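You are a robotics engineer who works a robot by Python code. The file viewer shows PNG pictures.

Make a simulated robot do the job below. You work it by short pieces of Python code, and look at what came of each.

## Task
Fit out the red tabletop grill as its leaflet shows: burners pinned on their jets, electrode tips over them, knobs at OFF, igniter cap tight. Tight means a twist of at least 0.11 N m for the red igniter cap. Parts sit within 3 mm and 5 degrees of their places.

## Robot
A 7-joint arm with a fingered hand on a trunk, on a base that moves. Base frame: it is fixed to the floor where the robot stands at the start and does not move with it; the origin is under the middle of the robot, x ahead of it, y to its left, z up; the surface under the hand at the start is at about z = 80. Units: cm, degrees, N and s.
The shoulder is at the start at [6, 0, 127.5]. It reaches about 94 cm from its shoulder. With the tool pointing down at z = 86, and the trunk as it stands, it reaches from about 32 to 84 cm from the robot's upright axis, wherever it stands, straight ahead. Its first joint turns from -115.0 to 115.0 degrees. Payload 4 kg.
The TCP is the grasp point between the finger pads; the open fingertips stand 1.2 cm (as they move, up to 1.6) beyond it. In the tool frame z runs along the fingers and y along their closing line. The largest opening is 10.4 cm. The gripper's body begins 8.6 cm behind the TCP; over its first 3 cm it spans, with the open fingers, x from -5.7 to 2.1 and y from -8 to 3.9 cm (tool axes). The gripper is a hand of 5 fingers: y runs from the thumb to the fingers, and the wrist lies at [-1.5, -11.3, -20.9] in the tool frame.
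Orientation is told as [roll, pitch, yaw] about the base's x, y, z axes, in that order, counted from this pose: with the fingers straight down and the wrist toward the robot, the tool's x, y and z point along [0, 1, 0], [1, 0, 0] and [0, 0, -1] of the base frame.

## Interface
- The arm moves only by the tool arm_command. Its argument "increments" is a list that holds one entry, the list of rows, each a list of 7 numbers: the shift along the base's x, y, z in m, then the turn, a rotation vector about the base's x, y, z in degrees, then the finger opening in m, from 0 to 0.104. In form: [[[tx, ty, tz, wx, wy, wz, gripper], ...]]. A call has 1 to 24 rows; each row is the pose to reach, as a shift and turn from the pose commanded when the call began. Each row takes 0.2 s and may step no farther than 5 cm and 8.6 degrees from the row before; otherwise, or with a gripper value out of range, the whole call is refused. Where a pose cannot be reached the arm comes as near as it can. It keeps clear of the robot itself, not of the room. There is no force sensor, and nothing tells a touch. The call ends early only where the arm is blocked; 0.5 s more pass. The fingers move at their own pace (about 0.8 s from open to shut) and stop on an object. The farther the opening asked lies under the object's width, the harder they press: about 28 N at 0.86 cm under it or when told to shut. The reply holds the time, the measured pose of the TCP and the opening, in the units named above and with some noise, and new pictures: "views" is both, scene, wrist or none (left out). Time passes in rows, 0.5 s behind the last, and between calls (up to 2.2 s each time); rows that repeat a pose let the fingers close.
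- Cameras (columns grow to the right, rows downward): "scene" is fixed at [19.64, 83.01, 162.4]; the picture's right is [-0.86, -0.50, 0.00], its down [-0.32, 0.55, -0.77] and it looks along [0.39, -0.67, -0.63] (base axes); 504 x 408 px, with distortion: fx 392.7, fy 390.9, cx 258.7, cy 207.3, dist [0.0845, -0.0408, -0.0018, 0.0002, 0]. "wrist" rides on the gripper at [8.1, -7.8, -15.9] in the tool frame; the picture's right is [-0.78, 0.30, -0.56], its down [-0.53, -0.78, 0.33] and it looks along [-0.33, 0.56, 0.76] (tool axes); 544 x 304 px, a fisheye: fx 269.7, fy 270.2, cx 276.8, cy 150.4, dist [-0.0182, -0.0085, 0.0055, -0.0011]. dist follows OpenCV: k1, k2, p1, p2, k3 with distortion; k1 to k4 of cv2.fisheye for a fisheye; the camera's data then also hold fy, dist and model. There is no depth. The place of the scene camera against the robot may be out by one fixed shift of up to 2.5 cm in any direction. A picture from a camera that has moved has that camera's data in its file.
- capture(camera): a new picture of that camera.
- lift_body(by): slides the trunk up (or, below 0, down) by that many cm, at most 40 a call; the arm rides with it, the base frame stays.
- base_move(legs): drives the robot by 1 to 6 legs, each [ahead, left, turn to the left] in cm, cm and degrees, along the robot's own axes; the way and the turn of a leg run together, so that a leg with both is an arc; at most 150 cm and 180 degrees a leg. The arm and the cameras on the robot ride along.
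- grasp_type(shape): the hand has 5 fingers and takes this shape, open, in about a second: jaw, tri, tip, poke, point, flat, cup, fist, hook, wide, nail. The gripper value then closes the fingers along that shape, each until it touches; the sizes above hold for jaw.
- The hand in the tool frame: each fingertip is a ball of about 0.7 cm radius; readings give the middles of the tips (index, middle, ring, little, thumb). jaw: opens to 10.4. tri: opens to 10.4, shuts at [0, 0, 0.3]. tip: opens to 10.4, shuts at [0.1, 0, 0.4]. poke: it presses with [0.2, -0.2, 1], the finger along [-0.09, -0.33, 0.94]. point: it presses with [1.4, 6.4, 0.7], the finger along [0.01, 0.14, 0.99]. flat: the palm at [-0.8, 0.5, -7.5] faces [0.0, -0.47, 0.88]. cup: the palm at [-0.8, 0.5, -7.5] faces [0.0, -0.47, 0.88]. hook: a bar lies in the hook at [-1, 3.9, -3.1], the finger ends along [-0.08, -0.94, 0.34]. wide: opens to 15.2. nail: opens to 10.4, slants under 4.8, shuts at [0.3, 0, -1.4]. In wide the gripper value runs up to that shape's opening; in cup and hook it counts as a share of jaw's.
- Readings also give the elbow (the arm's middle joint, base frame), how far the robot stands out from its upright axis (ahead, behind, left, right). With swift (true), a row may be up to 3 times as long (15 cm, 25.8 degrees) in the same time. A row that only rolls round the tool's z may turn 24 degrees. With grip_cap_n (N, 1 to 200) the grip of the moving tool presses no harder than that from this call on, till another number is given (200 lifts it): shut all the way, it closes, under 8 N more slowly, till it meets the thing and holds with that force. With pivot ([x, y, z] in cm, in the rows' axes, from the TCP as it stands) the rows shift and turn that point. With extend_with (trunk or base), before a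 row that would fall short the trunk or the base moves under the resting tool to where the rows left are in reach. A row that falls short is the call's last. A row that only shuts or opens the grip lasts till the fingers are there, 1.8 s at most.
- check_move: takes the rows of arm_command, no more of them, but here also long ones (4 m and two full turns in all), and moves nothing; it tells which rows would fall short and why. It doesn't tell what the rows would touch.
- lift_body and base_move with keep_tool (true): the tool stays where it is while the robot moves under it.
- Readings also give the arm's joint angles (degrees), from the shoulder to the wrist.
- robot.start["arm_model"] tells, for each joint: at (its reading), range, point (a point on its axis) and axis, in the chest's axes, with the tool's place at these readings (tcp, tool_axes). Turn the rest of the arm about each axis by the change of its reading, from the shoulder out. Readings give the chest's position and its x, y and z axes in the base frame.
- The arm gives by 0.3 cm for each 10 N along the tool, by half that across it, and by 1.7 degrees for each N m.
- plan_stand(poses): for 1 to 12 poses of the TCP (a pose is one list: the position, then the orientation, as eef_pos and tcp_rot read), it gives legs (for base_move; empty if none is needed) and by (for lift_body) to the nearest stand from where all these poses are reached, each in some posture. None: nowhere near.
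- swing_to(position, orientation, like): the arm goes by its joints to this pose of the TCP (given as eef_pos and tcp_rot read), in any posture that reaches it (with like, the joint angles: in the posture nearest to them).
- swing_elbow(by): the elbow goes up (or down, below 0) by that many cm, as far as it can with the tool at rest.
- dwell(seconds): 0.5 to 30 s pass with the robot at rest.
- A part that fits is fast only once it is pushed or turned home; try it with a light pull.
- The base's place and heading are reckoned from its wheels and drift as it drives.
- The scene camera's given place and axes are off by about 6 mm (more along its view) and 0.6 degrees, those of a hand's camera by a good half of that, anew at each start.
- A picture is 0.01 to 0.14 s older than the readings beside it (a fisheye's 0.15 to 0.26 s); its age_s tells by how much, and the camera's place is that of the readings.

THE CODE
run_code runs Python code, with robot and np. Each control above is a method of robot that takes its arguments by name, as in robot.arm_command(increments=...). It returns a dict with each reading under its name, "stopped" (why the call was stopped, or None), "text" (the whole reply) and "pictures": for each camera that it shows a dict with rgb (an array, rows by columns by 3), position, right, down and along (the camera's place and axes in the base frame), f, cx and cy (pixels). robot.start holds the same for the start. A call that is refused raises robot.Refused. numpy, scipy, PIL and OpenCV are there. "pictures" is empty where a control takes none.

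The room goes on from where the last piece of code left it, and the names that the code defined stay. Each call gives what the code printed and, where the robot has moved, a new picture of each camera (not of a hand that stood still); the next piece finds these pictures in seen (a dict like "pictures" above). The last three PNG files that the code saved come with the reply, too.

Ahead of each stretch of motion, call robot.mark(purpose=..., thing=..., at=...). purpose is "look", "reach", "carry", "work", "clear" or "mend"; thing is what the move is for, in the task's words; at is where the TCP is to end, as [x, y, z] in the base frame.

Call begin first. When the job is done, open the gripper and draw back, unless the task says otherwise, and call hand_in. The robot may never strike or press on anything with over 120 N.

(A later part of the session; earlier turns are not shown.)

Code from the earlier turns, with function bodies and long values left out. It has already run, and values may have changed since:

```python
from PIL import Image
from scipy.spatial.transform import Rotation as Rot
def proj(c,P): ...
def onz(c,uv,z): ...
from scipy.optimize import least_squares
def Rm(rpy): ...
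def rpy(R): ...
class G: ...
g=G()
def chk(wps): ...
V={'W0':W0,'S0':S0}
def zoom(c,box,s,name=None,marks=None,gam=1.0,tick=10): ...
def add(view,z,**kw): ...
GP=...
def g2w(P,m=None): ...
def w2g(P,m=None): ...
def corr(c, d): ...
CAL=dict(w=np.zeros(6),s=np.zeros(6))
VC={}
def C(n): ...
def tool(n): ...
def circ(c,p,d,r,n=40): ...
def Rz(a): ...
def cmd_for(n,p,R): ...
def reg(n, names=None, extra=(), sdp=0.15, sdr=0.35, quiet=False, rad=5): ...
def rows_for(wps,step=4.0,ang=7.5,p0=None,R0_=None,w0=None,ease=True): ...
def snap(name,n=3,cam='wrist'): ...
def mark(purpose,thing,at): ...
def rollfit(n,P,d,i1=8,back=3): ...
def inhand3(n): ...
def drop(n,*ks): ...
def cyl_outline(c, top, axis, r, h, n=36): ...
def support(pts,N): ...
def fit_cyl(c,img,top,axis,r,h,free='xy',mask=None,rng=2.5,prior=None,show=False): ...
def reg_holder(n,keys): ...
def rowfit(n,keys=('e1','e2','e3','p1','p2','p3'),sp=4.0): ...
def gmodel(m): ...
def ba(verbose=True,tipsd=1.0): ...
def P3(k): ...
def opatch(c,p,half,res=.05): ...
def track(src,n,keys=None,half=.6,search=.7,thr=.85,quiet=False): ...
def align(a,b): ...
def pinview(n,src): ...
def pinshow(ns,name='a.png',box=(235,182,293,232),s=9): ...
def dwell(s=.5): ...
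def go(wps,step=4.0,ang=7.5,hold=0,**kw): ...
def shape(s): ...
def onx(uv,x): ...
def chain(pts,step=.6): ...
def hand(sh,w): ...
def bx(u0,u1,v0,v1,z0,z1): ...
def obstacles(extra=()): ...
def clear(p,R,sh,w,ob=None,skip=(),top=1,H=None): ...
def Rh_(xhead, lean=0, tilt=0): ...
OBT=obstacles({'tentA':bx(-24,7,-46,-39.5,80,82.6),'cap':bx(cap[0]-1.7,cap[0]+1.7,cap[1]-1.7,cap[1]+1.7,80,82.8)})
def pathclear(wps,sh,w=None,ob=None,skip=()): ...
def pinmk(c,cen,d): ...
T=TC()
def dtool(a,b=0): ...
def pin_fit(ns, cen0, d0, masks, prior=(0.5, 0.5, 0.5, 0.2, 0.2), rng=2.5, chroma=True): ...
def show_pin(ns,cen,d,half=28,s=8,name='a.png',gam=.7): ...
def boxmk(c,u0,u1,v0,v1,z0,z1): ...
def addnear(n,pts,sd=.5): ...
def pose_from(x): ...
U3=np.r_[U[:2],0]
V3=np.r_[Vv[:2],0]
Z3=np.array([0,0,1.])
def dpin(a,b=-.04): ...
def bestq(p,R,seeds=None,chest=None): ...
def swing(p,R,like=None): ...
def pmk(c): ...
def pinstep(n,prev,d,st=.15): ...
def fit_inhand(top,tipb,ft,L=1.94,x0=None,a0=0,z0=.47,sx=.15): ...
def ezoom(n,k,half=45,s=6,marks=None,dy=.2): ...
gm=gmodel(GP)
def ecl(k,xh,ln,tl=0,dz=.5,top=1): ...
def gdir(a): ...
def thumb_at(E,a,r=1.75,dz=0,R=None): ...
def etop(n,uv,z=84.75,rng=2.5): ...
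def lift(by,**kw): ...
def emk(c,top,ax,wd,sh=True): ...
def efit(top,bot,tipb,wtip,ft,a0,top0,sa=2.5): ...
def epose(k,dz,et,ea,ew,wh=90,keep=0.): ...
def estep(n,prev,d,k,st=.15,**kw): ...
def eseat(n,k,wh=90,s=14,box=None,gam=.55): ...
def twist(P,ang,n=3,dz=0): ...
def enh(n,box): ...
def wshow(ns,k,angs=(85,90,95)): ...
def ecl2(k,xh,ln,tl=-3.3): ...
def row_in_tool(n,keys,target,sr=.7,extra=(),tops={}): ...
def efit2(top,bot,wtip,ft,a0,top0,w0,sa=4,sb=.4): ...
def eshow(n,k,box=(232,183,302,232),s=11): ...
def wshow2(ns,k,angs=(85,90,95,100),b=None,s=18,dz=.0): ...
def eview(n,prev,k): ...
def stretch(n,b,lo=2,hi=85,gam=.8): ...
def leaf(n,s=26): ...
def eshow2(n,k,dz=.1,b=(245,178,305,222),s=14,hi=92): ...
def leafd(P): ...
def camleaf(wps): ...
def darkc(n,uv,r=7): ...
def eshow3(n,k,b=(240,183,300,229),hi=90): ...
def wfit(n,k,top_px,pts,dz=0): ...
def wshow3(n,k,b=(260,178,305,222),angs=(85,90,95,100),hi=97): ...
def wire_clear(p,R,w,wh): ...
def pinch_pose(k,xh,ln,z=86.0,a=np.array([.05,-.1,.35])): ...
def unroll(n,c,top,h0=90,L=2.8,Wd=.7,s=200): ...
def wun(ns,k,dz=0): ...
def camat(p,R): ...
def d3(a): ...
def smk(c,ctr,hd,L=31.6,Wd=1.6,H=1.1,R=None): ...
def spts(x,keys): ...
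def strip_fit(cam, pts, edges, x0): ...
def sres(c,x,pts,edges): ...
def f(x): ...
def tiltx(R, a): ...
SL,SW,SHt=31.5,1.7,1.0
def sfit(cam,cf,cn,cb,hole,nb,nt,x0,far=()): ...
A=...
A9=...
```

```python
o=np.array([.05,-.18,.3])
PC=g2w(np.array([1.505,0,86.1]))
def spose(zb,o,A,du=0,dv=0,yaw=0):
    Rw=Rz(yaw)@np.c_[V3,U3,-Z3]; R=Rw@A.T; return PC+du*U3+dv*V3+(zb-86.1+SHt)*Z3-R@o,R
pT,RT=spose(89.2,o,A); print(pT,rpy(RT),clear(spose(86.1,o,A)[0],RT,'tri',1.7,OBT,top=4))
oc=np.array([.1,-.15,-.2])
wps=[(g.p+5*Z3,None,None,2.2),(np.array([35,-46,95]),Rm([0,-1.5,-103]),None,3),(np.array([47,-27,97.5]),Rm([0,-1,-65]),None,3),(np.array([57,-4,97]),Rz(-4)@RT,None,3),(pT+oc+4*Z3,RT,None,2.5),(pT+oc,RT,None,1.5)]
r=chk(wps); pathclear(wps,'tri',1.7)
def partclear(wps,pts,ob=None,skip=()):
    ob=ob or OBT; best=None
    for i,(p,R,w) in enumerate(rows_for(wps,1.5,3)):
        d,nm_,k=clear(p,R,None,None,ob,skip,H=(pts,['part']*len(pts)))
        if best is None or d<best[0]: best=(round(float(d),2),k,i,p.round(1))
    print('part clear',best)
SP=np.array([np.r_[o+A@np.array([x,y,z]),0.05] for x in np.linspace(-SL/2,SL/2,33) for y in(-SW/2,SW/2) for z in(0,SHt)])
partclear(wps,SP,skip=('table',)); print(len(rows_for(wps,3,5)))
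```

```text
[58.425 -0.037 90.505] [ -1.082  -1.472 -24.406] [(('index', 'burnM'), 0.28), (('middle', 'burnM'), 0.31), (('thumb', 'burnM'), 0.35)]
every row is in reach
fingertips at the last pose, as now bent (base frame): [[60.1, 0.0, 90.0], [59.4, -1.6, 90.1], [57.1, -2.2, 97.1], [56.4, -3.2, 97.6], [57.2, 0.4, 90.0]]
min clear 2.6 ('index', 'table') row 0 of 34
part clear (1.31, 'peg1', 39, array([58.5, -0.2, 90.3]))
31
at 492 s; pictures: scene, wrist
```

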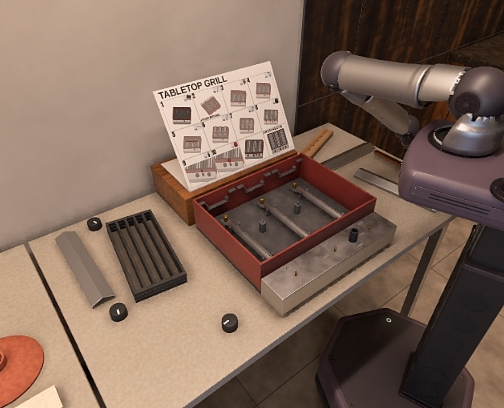

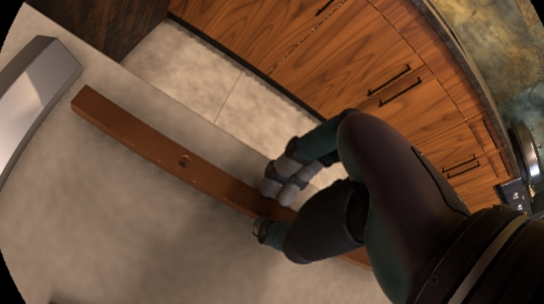

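```python
wps=wps[:4]+[(pT+oc+2.5*Z3,RT,None,2)]
mark('carry','copper crossover strip',spose(86.1,o,A)[0])
go(wps,step=3,ang=5.5,hold=2); snap('W192',3); print(g.last['fingertips'])
c=C('W192'); gmm=gmodel(GP)
for k in gmm:
    u=proj(c,g2w(gmm[k]))
    if 0<u[0]<400 and 0<u[1]<304: print(k,u.round(1),end='; ')
Image.fromarray(zoom(V['W192'],(0,0,400,304),3,gam=.75,marks=smk(T,o,0,SL,SW,SHt,R=A@np.diag([1,-1,-1.])))).save('a.png')
```

```text
t 495.9 pos [ 48.06 -24.22  97.46] rot [ -0.3  -1.  -61.1] w 1.02 | cmd [ 48.11 -24.44  97.44] [ -0.1  -1.1 -60.9] | q [-43.6, 77.2, -58.2, 137.4, 144.7, 32.4, -62.3] 
t 499.7 pos [58.44 -0.19 92.97] rot [ -0.9  -1.3 -24.7] w 1.02 | cmd [58.52 -0.19 92.81] [ -1.1  -1.5 -24.4] | q [-71.4, 77.5, -51.1, 121.6, 146.0, 20.6, -64.4] 
[[0.76, 1.17, 0.4], [-0.94, 1.24, 0.45], [-2.51, -0.43, -6.65], [-3.69, -0.54, -7.12], [-0.02, -1.57, 0.29]]
padL [143.9  85.6]; fLl [ 24.  249.7]; rLl [108.8 100.4]; fLr [ 56.4 271.8]; rLr [136.  118.1]; padM [247.3 151. ]; rMl [227.8 173.7]; rMr [254.7 189. ]; padR [331.1 202. ]; rRl [325.8 226.9]; rRr [343.2 235.7]; pegL [166.8 181.3]; flBL [120.6  37. ]; pegR [296.1 246. ]; flBR [359.2 194.2]; gBL1 [146.1   2.8]; gBL2 [214.5  46.6]; gBL3 [233.1  59.3]; gBM0 [239.7  63.8]; gBM1 [258.   76.6]; gBM2 [320.5 122.8]; gBM3 [334.6 133.7]; gBR0 [339.3 137.4]; gBR1 [352.  147.4]; gBR2 [391.1 179.3]; gBR3 [399.3 186.3];
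at 500 s; pictures: scene, wrist, a.png
```

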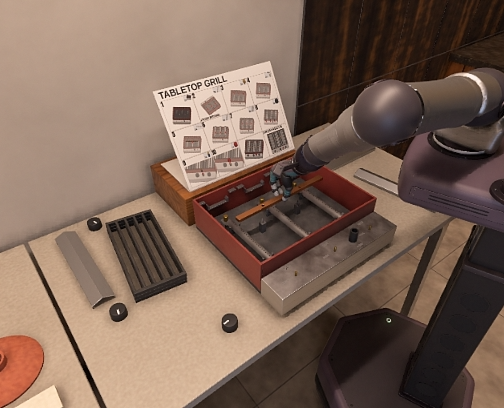

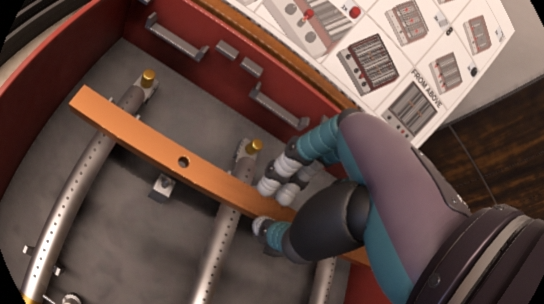

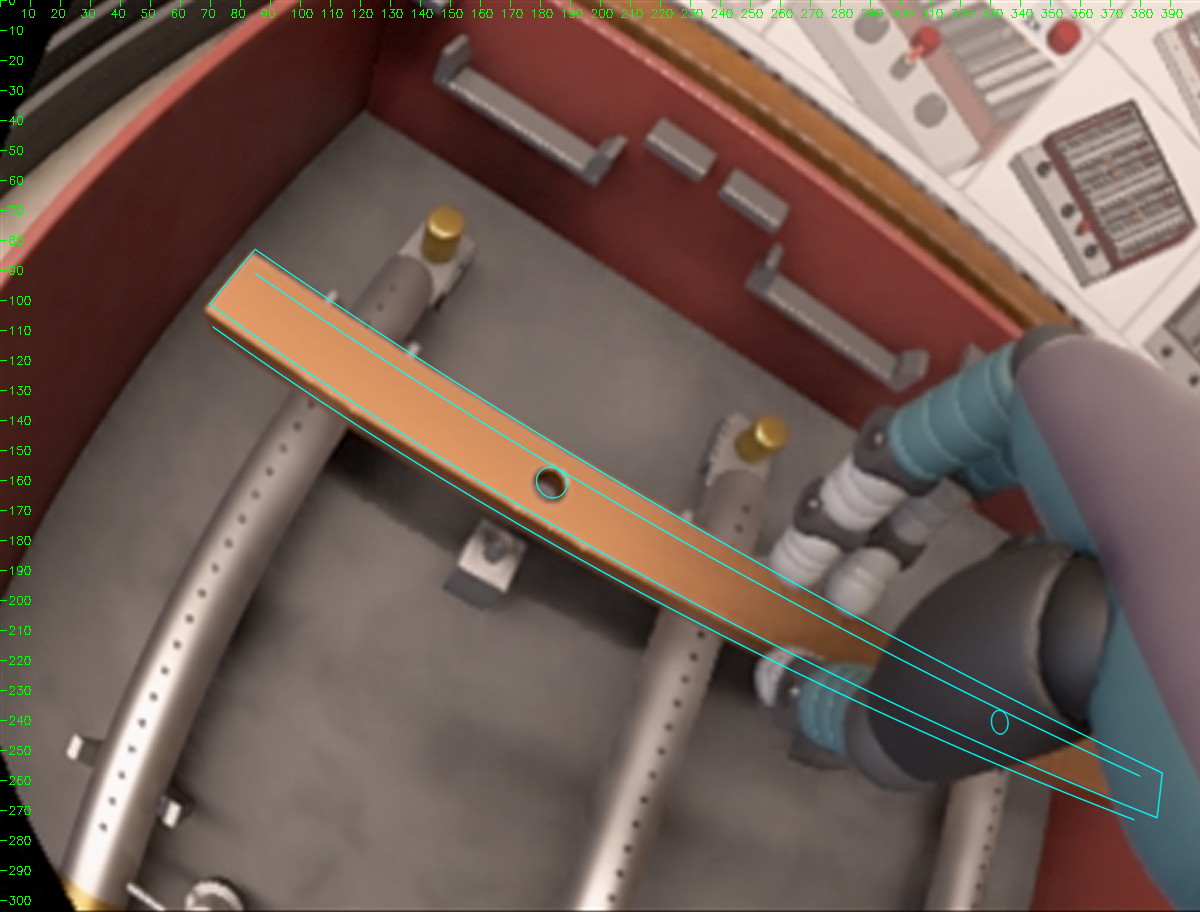

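```python
Image.fromarray(np.hstack([zoom(V['W192'],b,9,tick=5,gam=.7) for b in((63,78,108,123),(145,152,193,205),(335,235,375,280))][0:1]+[zoom(V['W192'],(335,235,380,280),9,tick=5,gam=.6)])).save('a.png')
Image.fromarray(zoom(V['W192'],(142,148,200,208),15,tick=5,gam=.7)).save('b.png')
Image.fromarray(np.vstack([zoom(V['W192'],(205,35,275,85),12,tick=5,gam=.7),np.hstack([zoom(V['W192'],b,12,tick=5,gam=.7) for b in((14,237,37,262),(45,258,68,283),(109,25,133,50))])])).save('c.png')
```

```text
at 500 s; pictures: a.png, b.png, c.png
```

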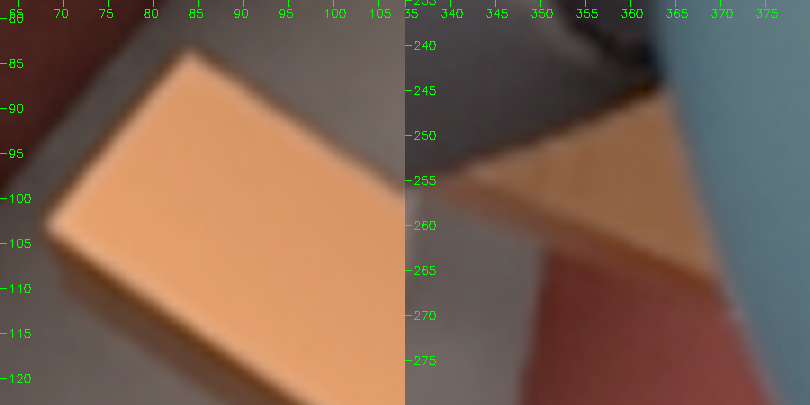

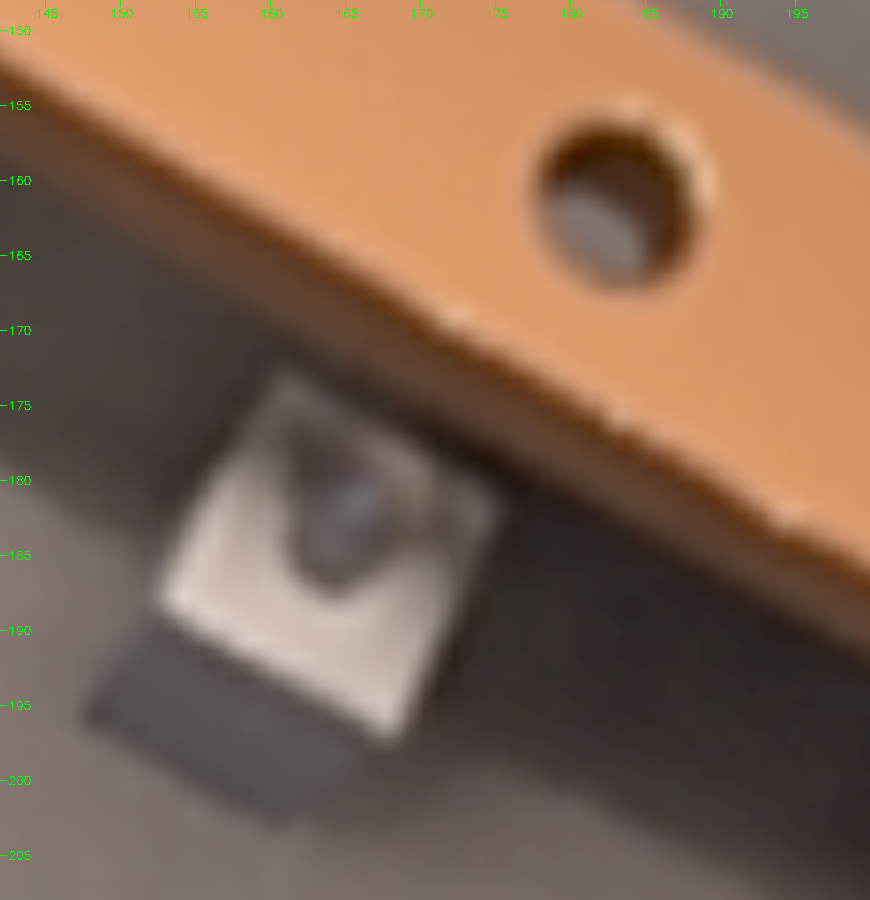

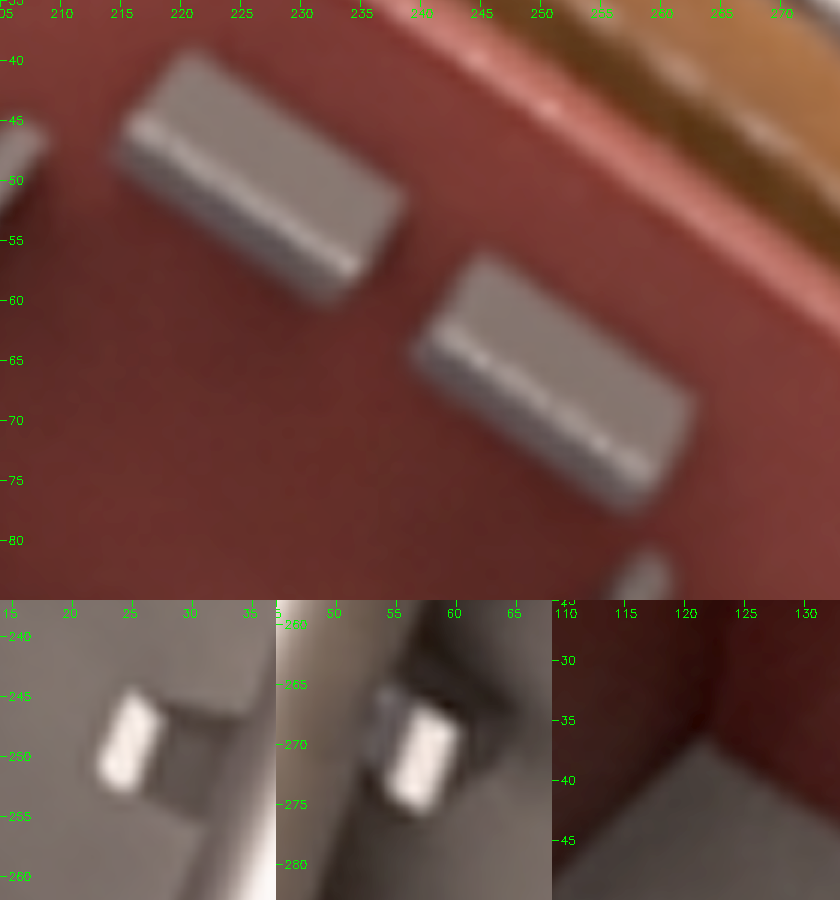

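```python
for k,v in dict(gBL2=(215.3,45.6,.5),gBL3=(234.6,58.4,.4),gBM0=(240.7,62.5,.5),gBM1=(259.3,75.3,.4),fLl=(24.7,248.8,.4),fLr=(57.2,271.4,.4),flBL=(121.3,36.3,.5)).items(): add('W192',lambda x,y:(x,y),**{k:v})
reg('W192'); c=C('W192')
print([w2g(onz(c,np.array(q),86.1)).round(2).tolist() for q in[(152.3,188.4),(168.4,197.8),(175.8,181.3),(161,172.3),(164.4,185.0)]], w2g(onz(c,np.array((165.9,181.5)),87.45)).round(2))
o,A=sfit(T,(84.1,83.5),(68.0,103.2),(69.8,110.2),(183.2,161.0),[(345,259.8),(366,268.6),(160,169.8),(190,186.5)],[(350,258.2),(368,265.4),(160,162.7),(190,180.5)],[0,-.15,0.3,1,1,-2.6],far=[(187,149.5),(198,156.2)])
def holes(n,o,A):
    p,R=tool(n); H=[w2g(p+R@(o+A@np.array([s*6.98,0,SHt]))) for s in(1,-1)]; print('holes (bottom)',np.round(H,2).tolist(),'roll',np.degrees((R@A)[2,1]).round(1)); return H
holes('W192',o,A)
```

```text
W192 reg [-0.06  0.06  0.03 -0.09 -0.15  0.05] res {'gBL2': [0.3, -0.1], 'gBL3': [-0.3, -0.2], 'gBM0': [0.2, 0.2], 'gBM1': [-0.1, 0.2], 'fLl': [-0.0, 0.2], 'fLr': [0.0, -0.2], 'flBL': [0.2, -0.1]} offs [ 0.15 -0.25 -0.19] [-0.23 -0.11  0.23]
[[0.67, 7.77, 86.1], [0.64, 6.15, 86.1], [2.32, 6.17, 86.1], [2.36, 7.72, 86.1], [1.49, 6.95, 86.1]] [ 1.38  7.07 87.45]
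[ 0.09 -0.6  -0.65 -0.41 -2.39 -1.56] [-0.8  0.7 -0.  -0.4  0.1  0.2 -0.   0.6  0.5  0.  -0.9 -0.5 -0.   0.1 -0.  -0.4  0.2  0.   0.  -0.2 -0.4 -0.  -0.3  0.1]
holes (bottom) [[1.17, 7.06, 92.21], [0.85, -6.87, 93.03]] roll 1.6
at 500 s; pictures: none, as the robot has not moved
```

```python
from scipy import ndimage as ndi
def lin(n,ch=None):
    a=(V[n]['rgb'].astype(float)/255)**2.2; return a
def edge_off(I,P,N,rng=2.5):
    s=np.arange(-rng,rng+.01,.25); Q=P[:,None,:]+s[None,:,None]*N[:,None,:]
    pr=np.stack([ndi.map_coordinates(I[...,k],[Q[...,1],Q[...,0]],order=3) for k in range(3)],-1)
    G=np.linalg.norm(np.gradient(pr,axis=1),axis=2); i=G.argmax(1); out=[]
    for g_,k in zip(G,i):
        w=np.clip(g_-.5*g_[k],0,None); m=np.abs(s-s[k])<=1.3; out.append((w[m]*s[m]).sum()/w[m].sum() if 0<k<len(s)-1 else np.nan)
    return np.array(out),G.max(1)
def seg_obs(n,cam,a,b,k=8,rng=2.5):
    t=np.linspace(0,1,k)[:,None]; X=a+t*(b-a); P=proj(cam,X); D=proj(cam,X+1e-3*(b-a))-P; D/=np.linalg.norm(D,axis=1)[:,None]; N=np.c_[-D[:,1],D[:,0]]
    off,G=edge_off(lin(n),P,N,rng); ok=~np.isnan(off); return (P+off[:,None]*N)[ok]
def line_res(cam,a,b,uvs):
    t=np.linspace(-.3,1.3,200)[:,None]; Lp=proj(cam,a+t*(b-a)); out=[]
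    for uv in uvs:
        i=min(np.linalg.norm(Lp-uv,axis=1).argmin(),198); d=Lp[i+1]-Lp[i]; d/=np.linalg.norm(d); e=uv-Lp[i]; out.append(d[0]*e[1]-d[1]*e[0])
    return np.array(out)
def sfit2(n,x0,hole=None,z0=.3,show=True):
    ft=np.array(g.last['fingertips']); ym=((ft[0,1]+ft[1,1])/2+ft[4,1])/2
    def segs(x):
        o=x[:3]; A=Rot.from_rotvec(np.radians(x[3:6])).as_matrix(); w=x[6]/2; q=lambda *v:o+A@np.array(v); L=SL/2
        return [(q(3,w,0),q(L-.5,w,0)),(q(3,-w,0),q(L-.5,-w,0)),(q(-9.3,-w,0),q(-12,-w,0)),(q(L+x[6]/2-SW/2,-.5,0),q(L+x[6]/2-SW/2,.5,0))]
    x=np.array(x0,float)
    for it in range(2):
        ob=[seg_obs(n,T,a,b,k,2.2) for (a,b),k in zip(segs(x),(12,12,6,4))]
        A=Rot.from_rotvec(np.radians(x[3:6])).as_matrix(); hc=x[:3]+6.98*A[:,0]
        def f(x):
            A=Rot.from_rotvec(np.radians(x[3:6])).as_matrix()
            return np.r_[np.concatenate([line_res(T,a,b,u)/.3 for (a,b),u in zip(segs(x),ob)]),(proj(T,x[:3]+6.98*A[:,0])-hole)/.3,(x[1]-ym)/.08,(x[2]-z0)/.12,(x[3]-1)/3,(x[6]-SW)/.1]
        r=least_squares(f,x,loss='soft_l1'); x=r.x
    print(x.round(2),'rms',np.sqrt((r.fun**2).mean()).round(2),'ym',round(ym,2)); return x
xS=sfit2('W191',[.03,-.16,.4,1,1,-2.6,1.7],np.array([184,160.6]))
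xS=sfit2('W192',xS,np.array([183.2,161.0]))
o,A=xS[:3],Rot.from_rotvec(np.radians(xS[3:6])).as_matrix(); holes('W192',o,A)
snap('S192',4,cam='scene'); c=C('S192'); p,R=tool('W192')
Image.fromarray(zoom(V['S192'],(225,165,335,230),10,marks=smk(c,p+R@o,0,SL,SW,SHt,R=R@A@np.diag([1,-1,-1.]))[:6]+[circ(c,g2w(np.array([1.5,s*6.98,86.1])),Z3,.8) for s in(1,-1)])).save('a.png')
```

```text
[ 0.04 -0.21  0.23  1.69  0.37 -2.28  1.77] rms 1.08 ym -0.18
[ 0.07 -0.21  0.26  1.13  0.46 -2.73  1.76] rms 0.4 ym -0.18
holes (bottom) [[1.41, 7.08, 91.67], [1.38, -6.88, 91.79]] roll 0.1
at 500 s; pictures: a.png
```

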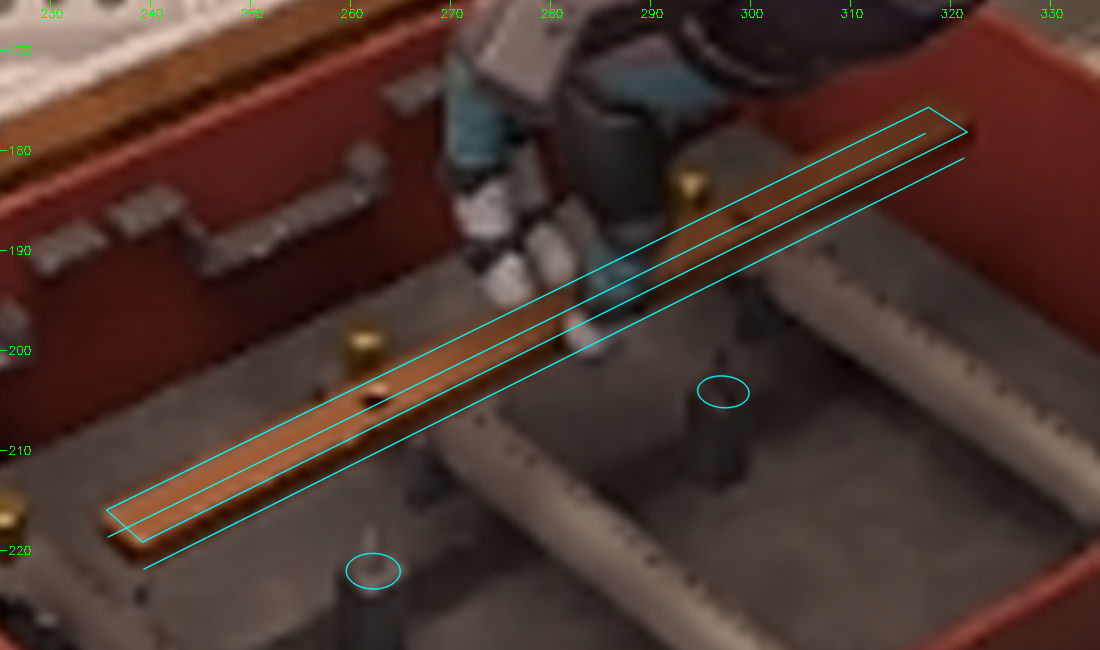

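```python
pc,Rc=cmd_for('W192',*spose(88.0,o,A,du=-.01)); print(pc-g.p,rpy(Rc))
go([(pc,Rc,None,1.2)],hold=1); snap('W193',3); VC['W193']=VC['W192'].copy(); track('W192','W193',quiet=True); reg('W193'); print(g.last['fingertips'])
def holec(n,x):
    A=Rot.from_rotvec(np.radians(x[3:6])).as_matrix(); return proj(T,x[:3]+6.98*A[:,0])
def sshow(n,x):
    o,A=x[:3],Rot.from_rotvec(np.radians(x[3:6])).as_matrix(); c=C(n); pg_=g2w(np.array([1.49,6.96,86.1]))
    mk=[circ(T,o+A@np.array([6.98,0,z]),A[:,2],.39) for z in(0,SHt)]+[circ(c,pg_+z*Z3,Z3,.28) for z in(1.4,)]+[proj(c,np.array([pg_+.83*(a*U3+b*V3) for a,b in((1,1),(1,-1),(-1,-1),(-1,1),(1,1))]))]
    b=(160,148,205,196); Image.fromarray(np.hstack([zoom(V[n],b,13,tick=5,gam=.7,marks=m) for m in(None,mk)])).save('a.png')
xS=sfit2('W193',xS,holec('W193',xS)); o,A=xS[:3],Rot.from_rotvec(np.radians(xS[3:6])).as_matrix(); holes('W193',o,A); sshow('W193',xS)
```

```text
[ 0.057 -0.137 -3.729] [ -0.595  -1.331 -24.323]
t 501.0 pos [58.59 -0.54 89.2 ] rot [ -0.4  -1.2 -24.6] w 1.02 | cmd [58.58 -0.32 89.08] [ -0.6  -1.3 -24.3] | q [-72.5, 86.6, -50.8, 118.6, 148.4, 24.5, -59.2] 
W193 reg [ 0.04  0.01 -0.17  0.09 -0.15  0.2 ] res {'gBL2': [0.2, -0.3], 'gBL3': [-0.2, -0.2], 'gBM0': [0.2, 0.2], 'gBM1': [-0.2, 0.2], 'fLl': [-0.1, 0.2], 'fLr': [0.0, -0.1], 'flBL': [0.3, -0.1]} offs [ 0.11 -0.08 -0.23] [-0.32  0.04  0.33]
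[[0.84, 1.11, 0.38], [-0.94, 1.24, 0.45], [-2.51, -0.43, -6.65], [-3.69, -0.54, -7.12], [-0.02, -1.57, 0.29]]
[ 0.07 -0.21  0.25  1.38  0.34 -2.74  1.77] rms 1.09 ym -0.2
holes (bottom) [[1.6, 6.83, 88.05], [1.58, -7.13, 88.05]] roll -0.1
at 501 s; pictures: scene, wrist, a.png
```

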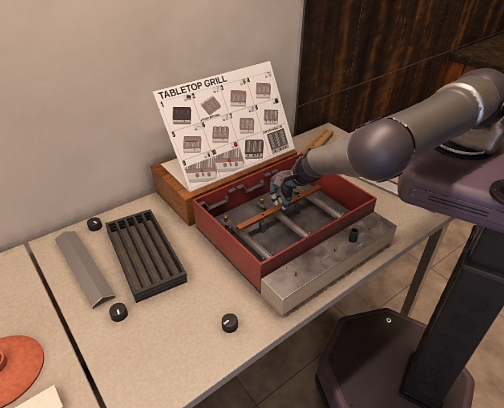

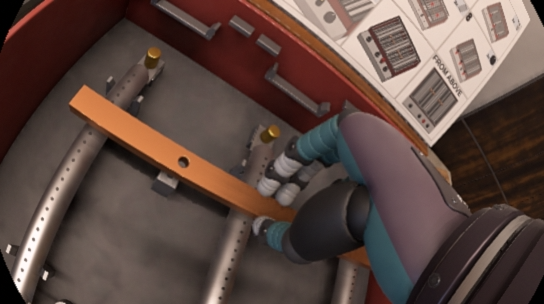

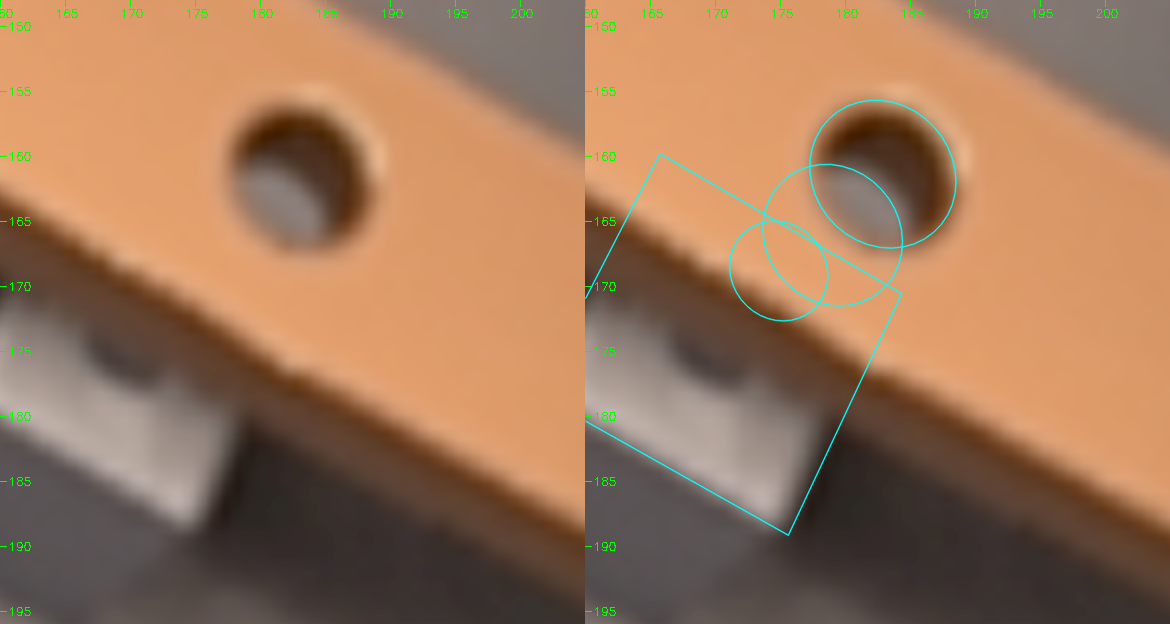

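```python
def sstep(n,prev,d,R=None,st=.2):
    global xS,o,A
    wp=[(g.p+d*np.array([1,1,0])+min(0,d[2])*.15*Z3,R,None,.3),(g.p+d,R,None,st)]
    go(wp,hold=1); snap(n,2); VC[n]=VC[prev].copy(); track(prev,n,quiet=True); reg(n); print(np.array(g.last['fingertips'])[[0,1,4]].tolist())
    xS=sfit2(n,xS,holec(n,xS)); o,A=xS[:3],Rot.from_rotvec(np.radians(xS[3:6])).as_matrix(); holes(n,o,A); sshow(n,xS)
sstep('W194','W193',-.11*U3+.13*V3-.75*Z3)
```

```text
t 502.5 pos [58.48 -0.27 88.54] rot [ -0.3  -1.1 -24.7] w 1.02 | cmd [58.53 -0.16 88.33] [ -0.6  -1.3 -24.3] | q [-74.0, 89.4, -51.4, 117.8, 147.1, 25.4, -55.1] 
W194 reg [-0.   -0.01 -0.    0.08 -0.1   0.26] res {'gBL2': [0.1, -0.2], 'gBL3': [-0.1, -0.2], 'gBM0': [0.2, 0.3], 'gBM1': [-0.2, 0.1], 'fLl': [-0.1, 0.3], 'fLr': [0.1, -0.3], 'flBL': [0.2, -0.1]} offs [ 0.16 -0.06 -0.26] [-0.35  0.    0.24]
[[0.84, 1.11, 0.38], [-0.94, 1.24, 0.45], [-0.02, -1.57, 0.29]]
[ 0.09 -0.22  0.24  1.29  1.06 -2.78  1.77] rms 1.05 ym -0.2
holes (bottom) [[1.43, 6.96, 87.44], [1.45, -7.0, 87.25]] roll -0.1
at 503 s; pictures: scene, wrist, a.png
```

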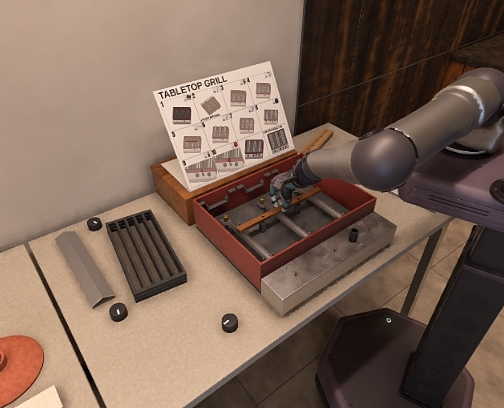

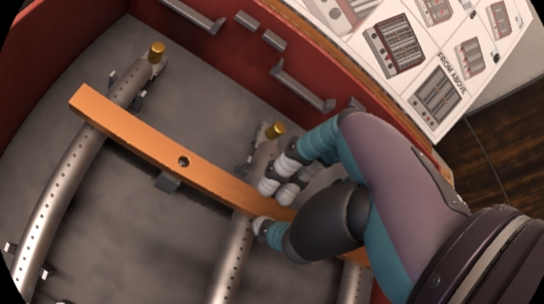

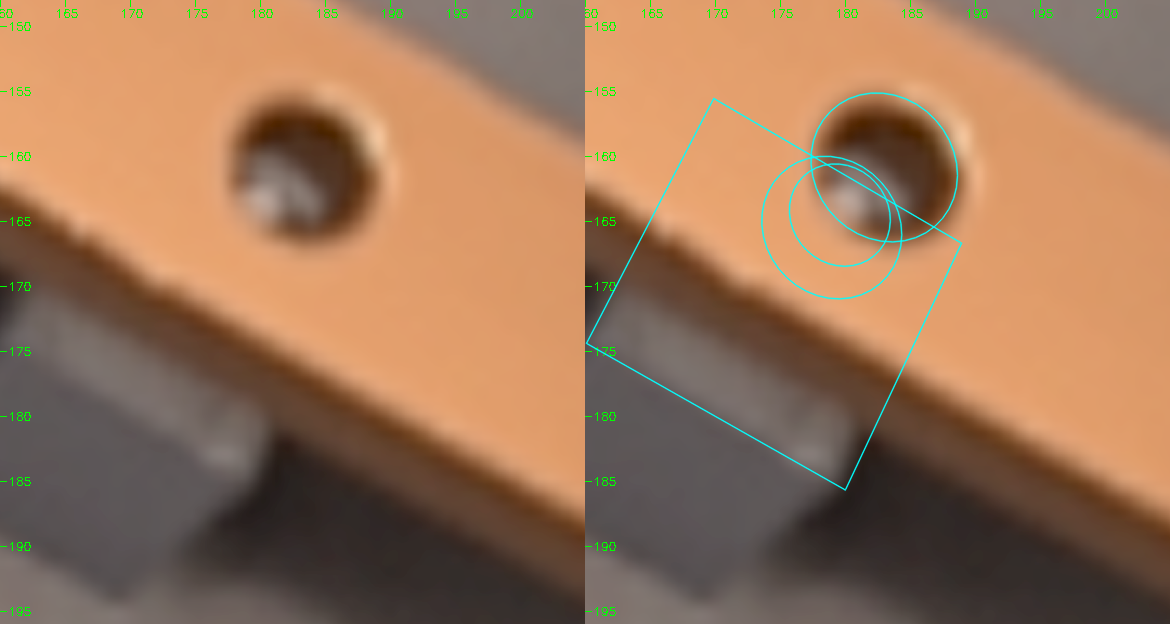

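```python
sstep('W195','W194',.03*U3-.7*Z3,st=.25)
```

```text
t 503.8 pos [58.54 -0.15 87.7 ] rot [ -0.4  -1.2 -24.5] w 1.02 | cmd [58.56 -0.17 87.63] [ -0.6  -1.3 -24.3] | q [-74.1, 90.6, -50.9, 116.9, 148.0, 25.3, -54.7] 
W195 reg [ 0.04  0.09 -0.01 -0.   -0.11  0.12] res {'gBL2': [0.4, -0.1], 'gBL3': [-0.3, -0.3], 'gBM0': [0.1, 0.2], 'gBM1': [-0.1, 0.2], 'fLr': [0.0, 0.1], 'flBL': [0.2, -0.2]} offs [ 0.12 -0.09 -0.2 ] [-0.3  -0.06  0.31]
[[0.84, 1.11, 0.38], [-0.94, 1.24, 0.45], [-0.02, -1.57, 0.29]]
[ 0.08 -0.2   0.27  1.1   0.43 -2.83  1.76] rms 0.91 ym -0.2
holes (bottom) [[1.51, 6.98, 86.56], [1.51, -6.98, 86.55]] roll 0.0
at 504 s; pictures: scene, wrist, a.png
```

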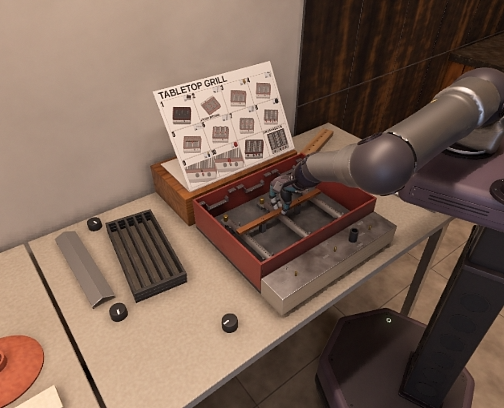

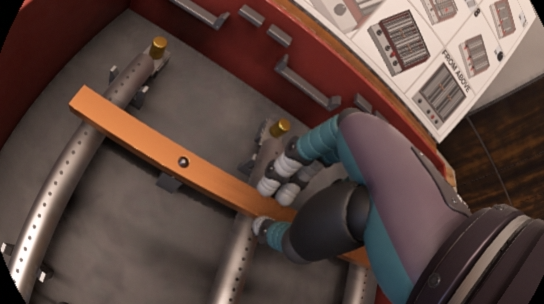

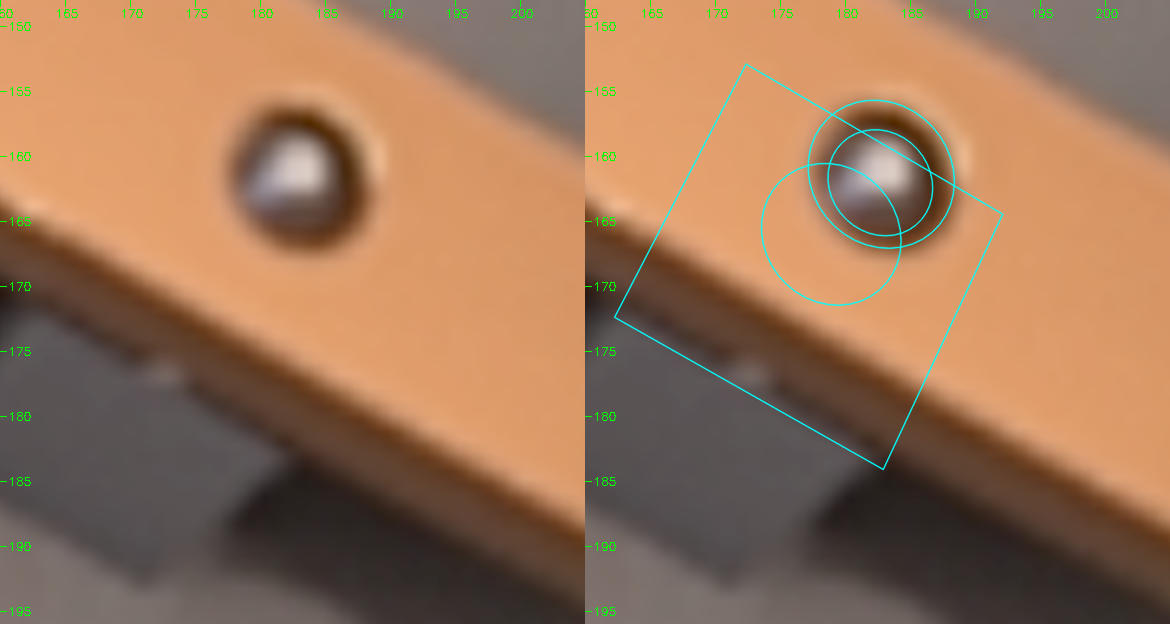

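```python
sstep('W196','W195',-.65*Z3,st=.25)
```

```text
t 505.1 pos [58.58 -0.18 87.34] rot [ -0.5  -1.3 -24.7] w 1.0 | cmd [58.56 -0.17 86.98] [ -0.6  -1.3 -24.3] | q [-74.1, 91.6, -50.7, 116.2, 148.6, 25.2, -54.5] 
W196 reg [ 0.02  0.06  0.05 -0.02 -0.1   0.24] res {'gBL2': [0.3, -0.1], 'gBL3': [-0.2, -0.2], 'gBM0': [0.1, 0.2], 'gBM1': [-0.2, 0.2], 'fLr': [0.0, 0.0], 'flBL': [0.2, -0.2]} offs [ 0.07 -0.1  -0.28] [-0.33  0.11  0.34]
[[0.84, 1.11, 0.38], [-0.94, 1.24, 0.45], [-0.02, -1.57, 0.29]]
[ 0.1  -0.21  0.25  0.69  1.19 -2.86  1.77] rms 0.5 ym -0.2
holes (bottom) [[1.55, 7.04, 86.11], [1.56, -6.92, 85.9]] roll 0.6
at 505 s; pictures: scene, wrist, a.png
```

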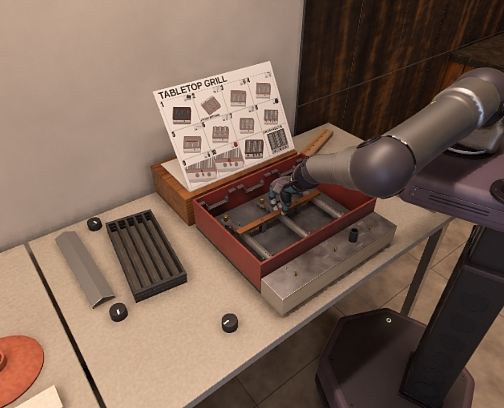

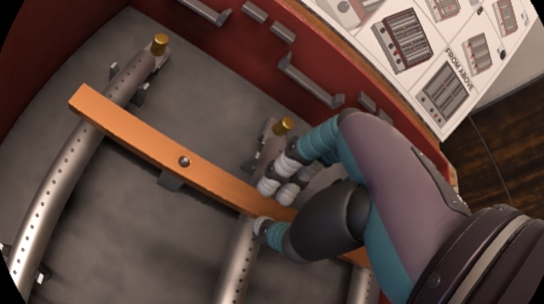

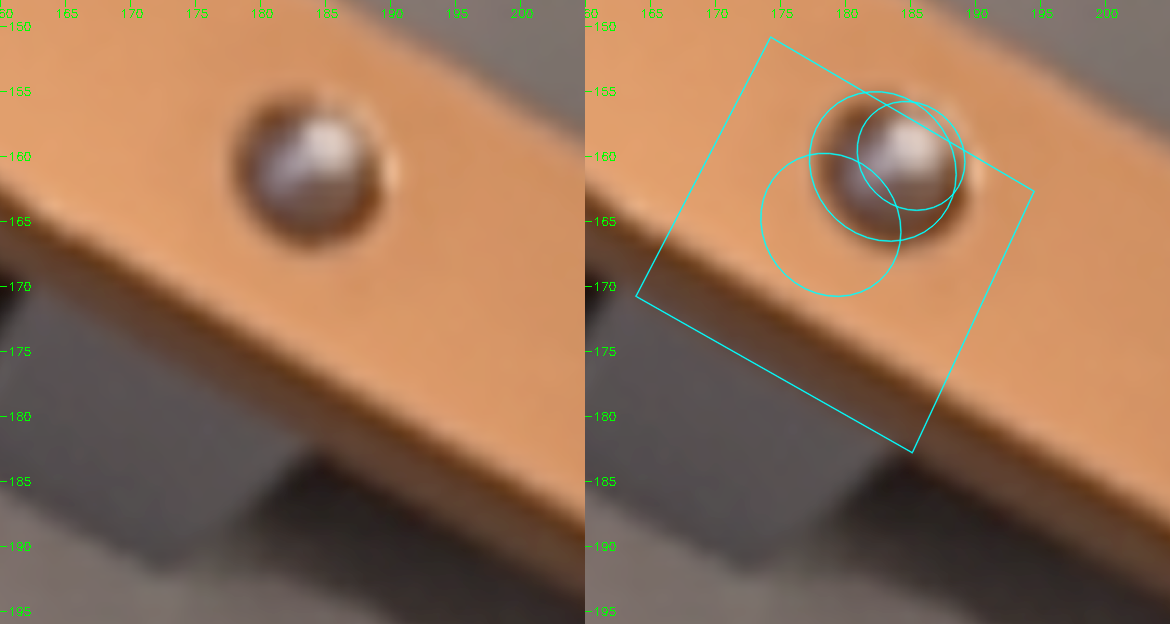

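```python
Image.fromarray(np.hstack([zoom(V['W191'],(0,25,100,125),6,tick=10,gam=.7),zoom(V['W184'],(0,65,100,165),6,tick=10,gam=.7)])).save('a.png')
Image.fromarray(np.vstack([zoom(V['W50'],(145,60,205,145),5,tick=10,gam=.7)[:, :300],zoom(V['W50'],(0,180,60,265),5,tick=10,gam=.7)[:, :300]]).copy()).save('b.png')
snap('S196',4,cam='scene'); Image.fromarray(zoom(V['S196'],(45,215,135,320),9,tick=10,gam=.8)).save('c.png')
```

```text
at 505 s; pictures: a.png, b.png, c.png
```

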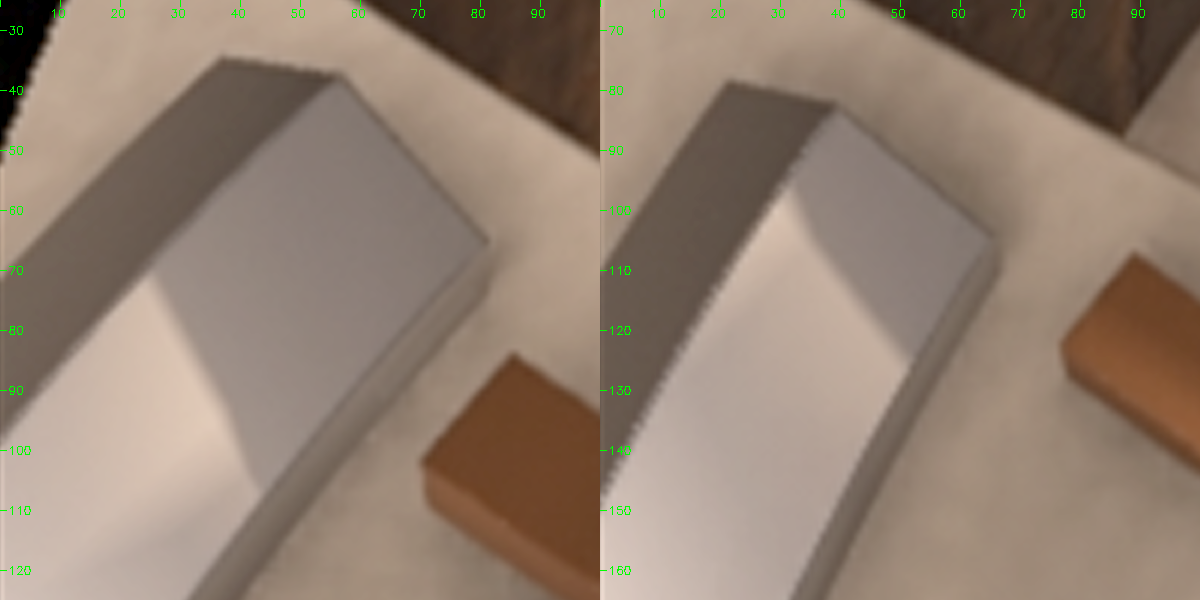

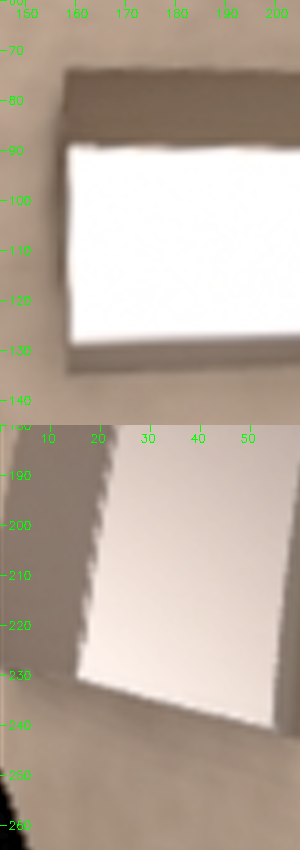

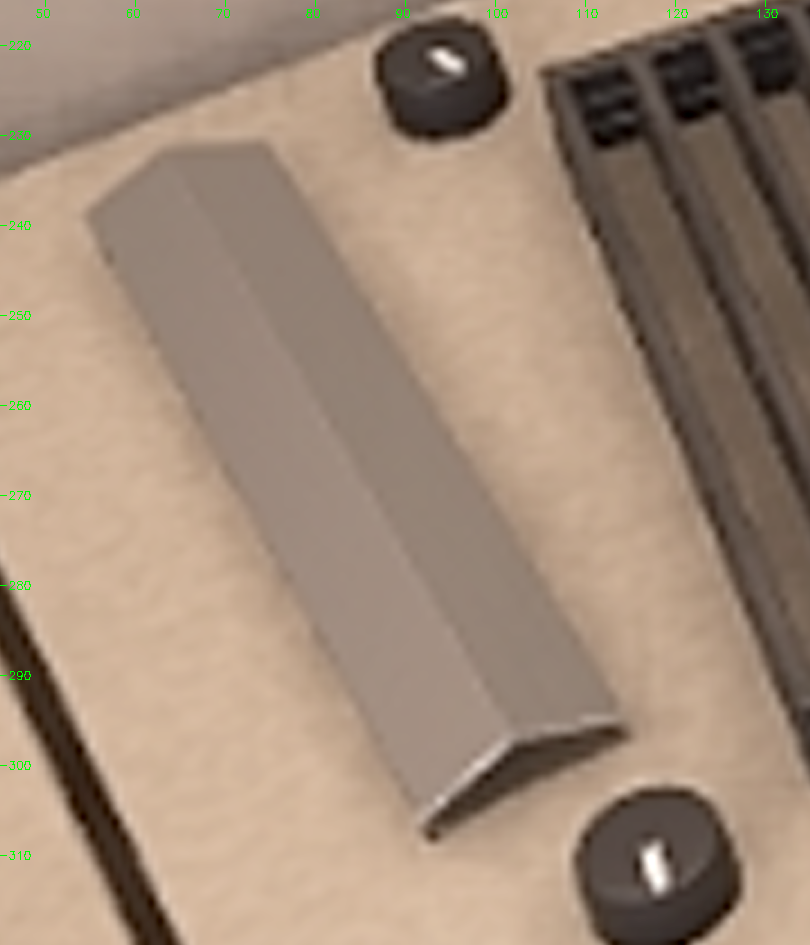

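```python
Image.fromarray(np.hstack([zoom(V['W53'],(148,80,178,150),8,tick=10,gam=.7),zoom(V['W53'],(0,215,80,255),8,tick=10,gam=.7).repeat(1,0)[:560] if False else np.vstack([zoom(V['W53'],(0,220,80,255),8,tick=10,gam=.7),zoom(V['W53'],(350,95,430,130),8,tick=10,gam=.7)])])).save('a.png')
Image.fromarray(np.hstack([zoom(V['W50'],(375,85,420,135),10,tick=5,gam=.7),zoom(V['W50'],(0,205,70,255),10,tick=5,gam=.7)])).save('b.png')
```

```text
at 505 s; pictures: a.png, b.png
```

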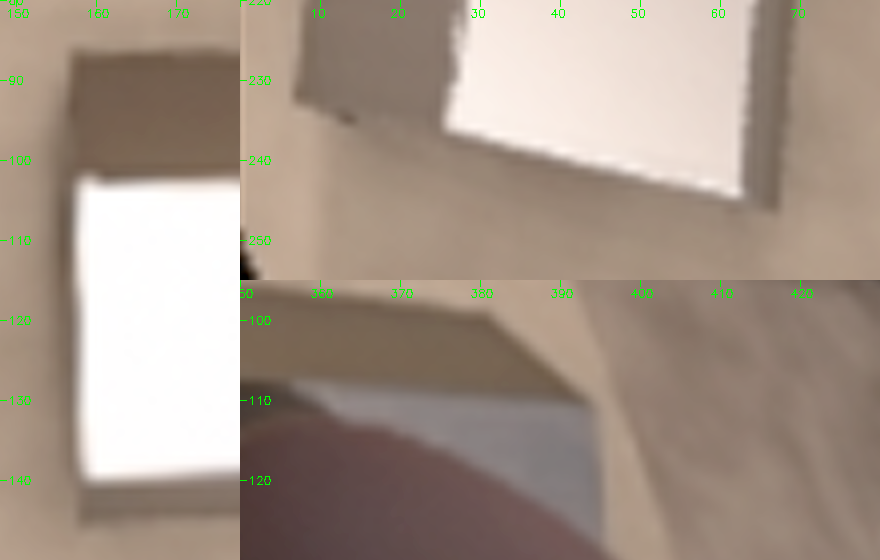

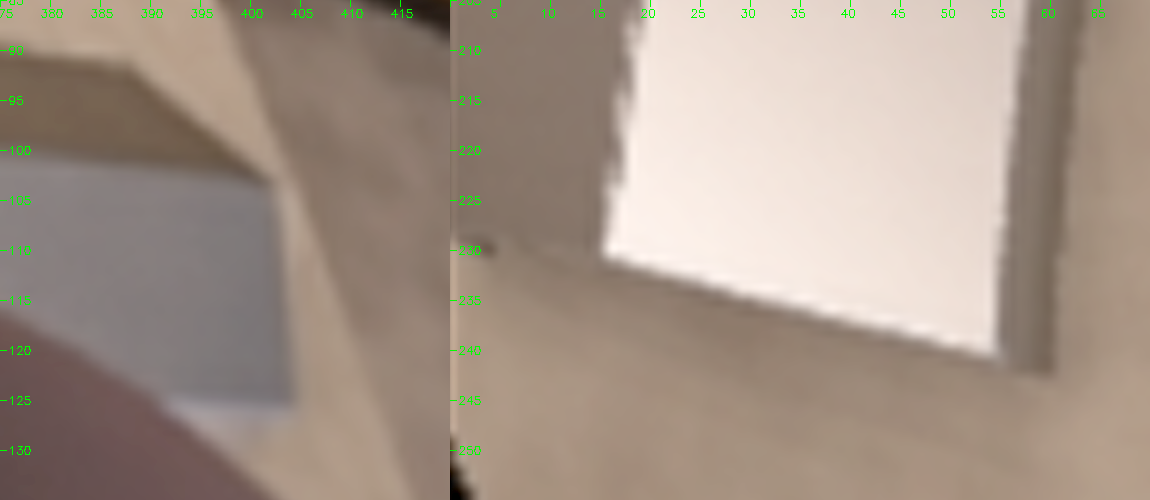

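```python
# tent frame: a along heading, b to its left; keys (end, side, level) level: r ridge, e eave, b bottom
def tpt(ctr,hd,dm,k,zt=80.3):
    L,W,h,H=dm; e,s,lv=k; return np.r_[ctr[:2],zt]+e*L/2*d3(hd)+s*W/2*d3(hd+90)+{'r':H,'e':h,'b':0}[lv]*Z3
TO=[('A','W50',(1,-1,'e'),(157.5,73.7)),('A','W50',(1,0,'r'),(158.3,89)),('A','W50',(1,1,'e'),(159,128.7)),('A','W50',(1,1,'b'),(158,135)),
('A','W50',(-1,-1,'e'),(388.2,91.3)),('A','W50',(-1,0,'r'),(402.3,103.3)),('A','W50',(-1,1,'e'),(404.5,125.7)),
('A','W53',(1,-1,'e'),(157,86.5)),('A','W53',(1,0,'r'),(157.5,102.5)),('A','W53',(1,1,'e'),(158.5,140)),('A','W53',(1,1,'b'),(157.7,145.7)),('A','W53',(-1,-1,'e'),(380.7,99)),('A','W53',(-1,0,'r'),(394,110.7)),
('B','W50',(1,0,'r'),(15.4,231)),('B','W50',(1,1,'e'),(55,240.7)),('B','W50',(1,1,'b'),(60.6,242.5)),
('B','W53',(1,-1,'e'),(6.7,232.6)),('B','W53',(1,0,'r'),(25.5,236.3)),('B','W53',(1,1,'e'),(63,245)),('B','W53',(1,1,'b'),(67.7,246.5)),
('B','W191',(-1,-1,'e'),(37,34.5)),('B','W191',(-1,0,'r'),(56.7,37.3)),('B','W191',(-1,1,'e'),(81.7,65.2)),('B','W191',(-1,1,'b'),(81,72.3)),
('B','W184',(-1,-1,'e'),(21.7,78)),('B','W184',(-1,0,'r'),(39.3,82.3)),('B','W184',(-1,1,'e'),(65.8,104.7)),('B','W184',(-1,1,'b'),(66.7,110))]
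vs=['W50','W53','W191','W184']; cs={n:corr(V[n],CAL['w']) for n in vs}
def f(x):
    out=[]
    for t,n,k,uv in TO:
        q=x[4:7] if t=='A' else x[7:10]; i=vs.index(n); P=tpt(q,q[2],x[:4],k)+x[10+3*i:13+3*i]
        out+=list((proj(cs[n],P)-uv)/.5)
    return np.r_[out,x[10:]/.2]
r=least_squares(f,np.r_[30.5,5.9,.8,2.2,32,-37.4,-13.6,55.4,-46.8,68.2,np.zeros(12)],loss='soft_l1'); X=r.x; print(X.round(2),np.sqrt((r.fun**2).mean()))
print(gm.keys() if False else [ (k,np.round(OBT[k],2).tolist()) for k in('tlBM','tpBM0','tpBM1','glBM0','glBM1','back','front','tlFM')])
```

```text
[ 30.36   5.75   1.03   2.35  32.45 -37.58 -12.45  55.15 -47.12  68.25  -0.04   0.07  -0.06  -0.07  -0.02   0.22   0.07  -0.07  -0.11   0.04   0.03   0.  ] 0.5879820586862204
[('tlBM', [14.95, 0.0, 87.65, 0.65, 3.7, 0.25]), ('tpBM0', [14.95, 3.48, 88.25, 0.65, 0.23, 0.85]), ('tpBM1', [14.95, -3.48, 88.25, 0.65, 0.23, 0.85]), ('glBM0', [14.95, 5.46, 90.57, 0.65, 1.13, 0.27]), ('glBM1', [14.95, -5.46, 90.57, 0.65, 1.13, 0.27]), ('back', [15.8, 0.0, 86.25, 0.25, 21.5, 6.25]), ('front', [-15.8, 0.0, 86.25, 0.25, 21.5, 6.25]), ('tlFM', [-14.95, 0.0, 87.65, 0.65, 3.7, 0.25])]
at 505 s; pictures: none, as the robot has not moved
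```

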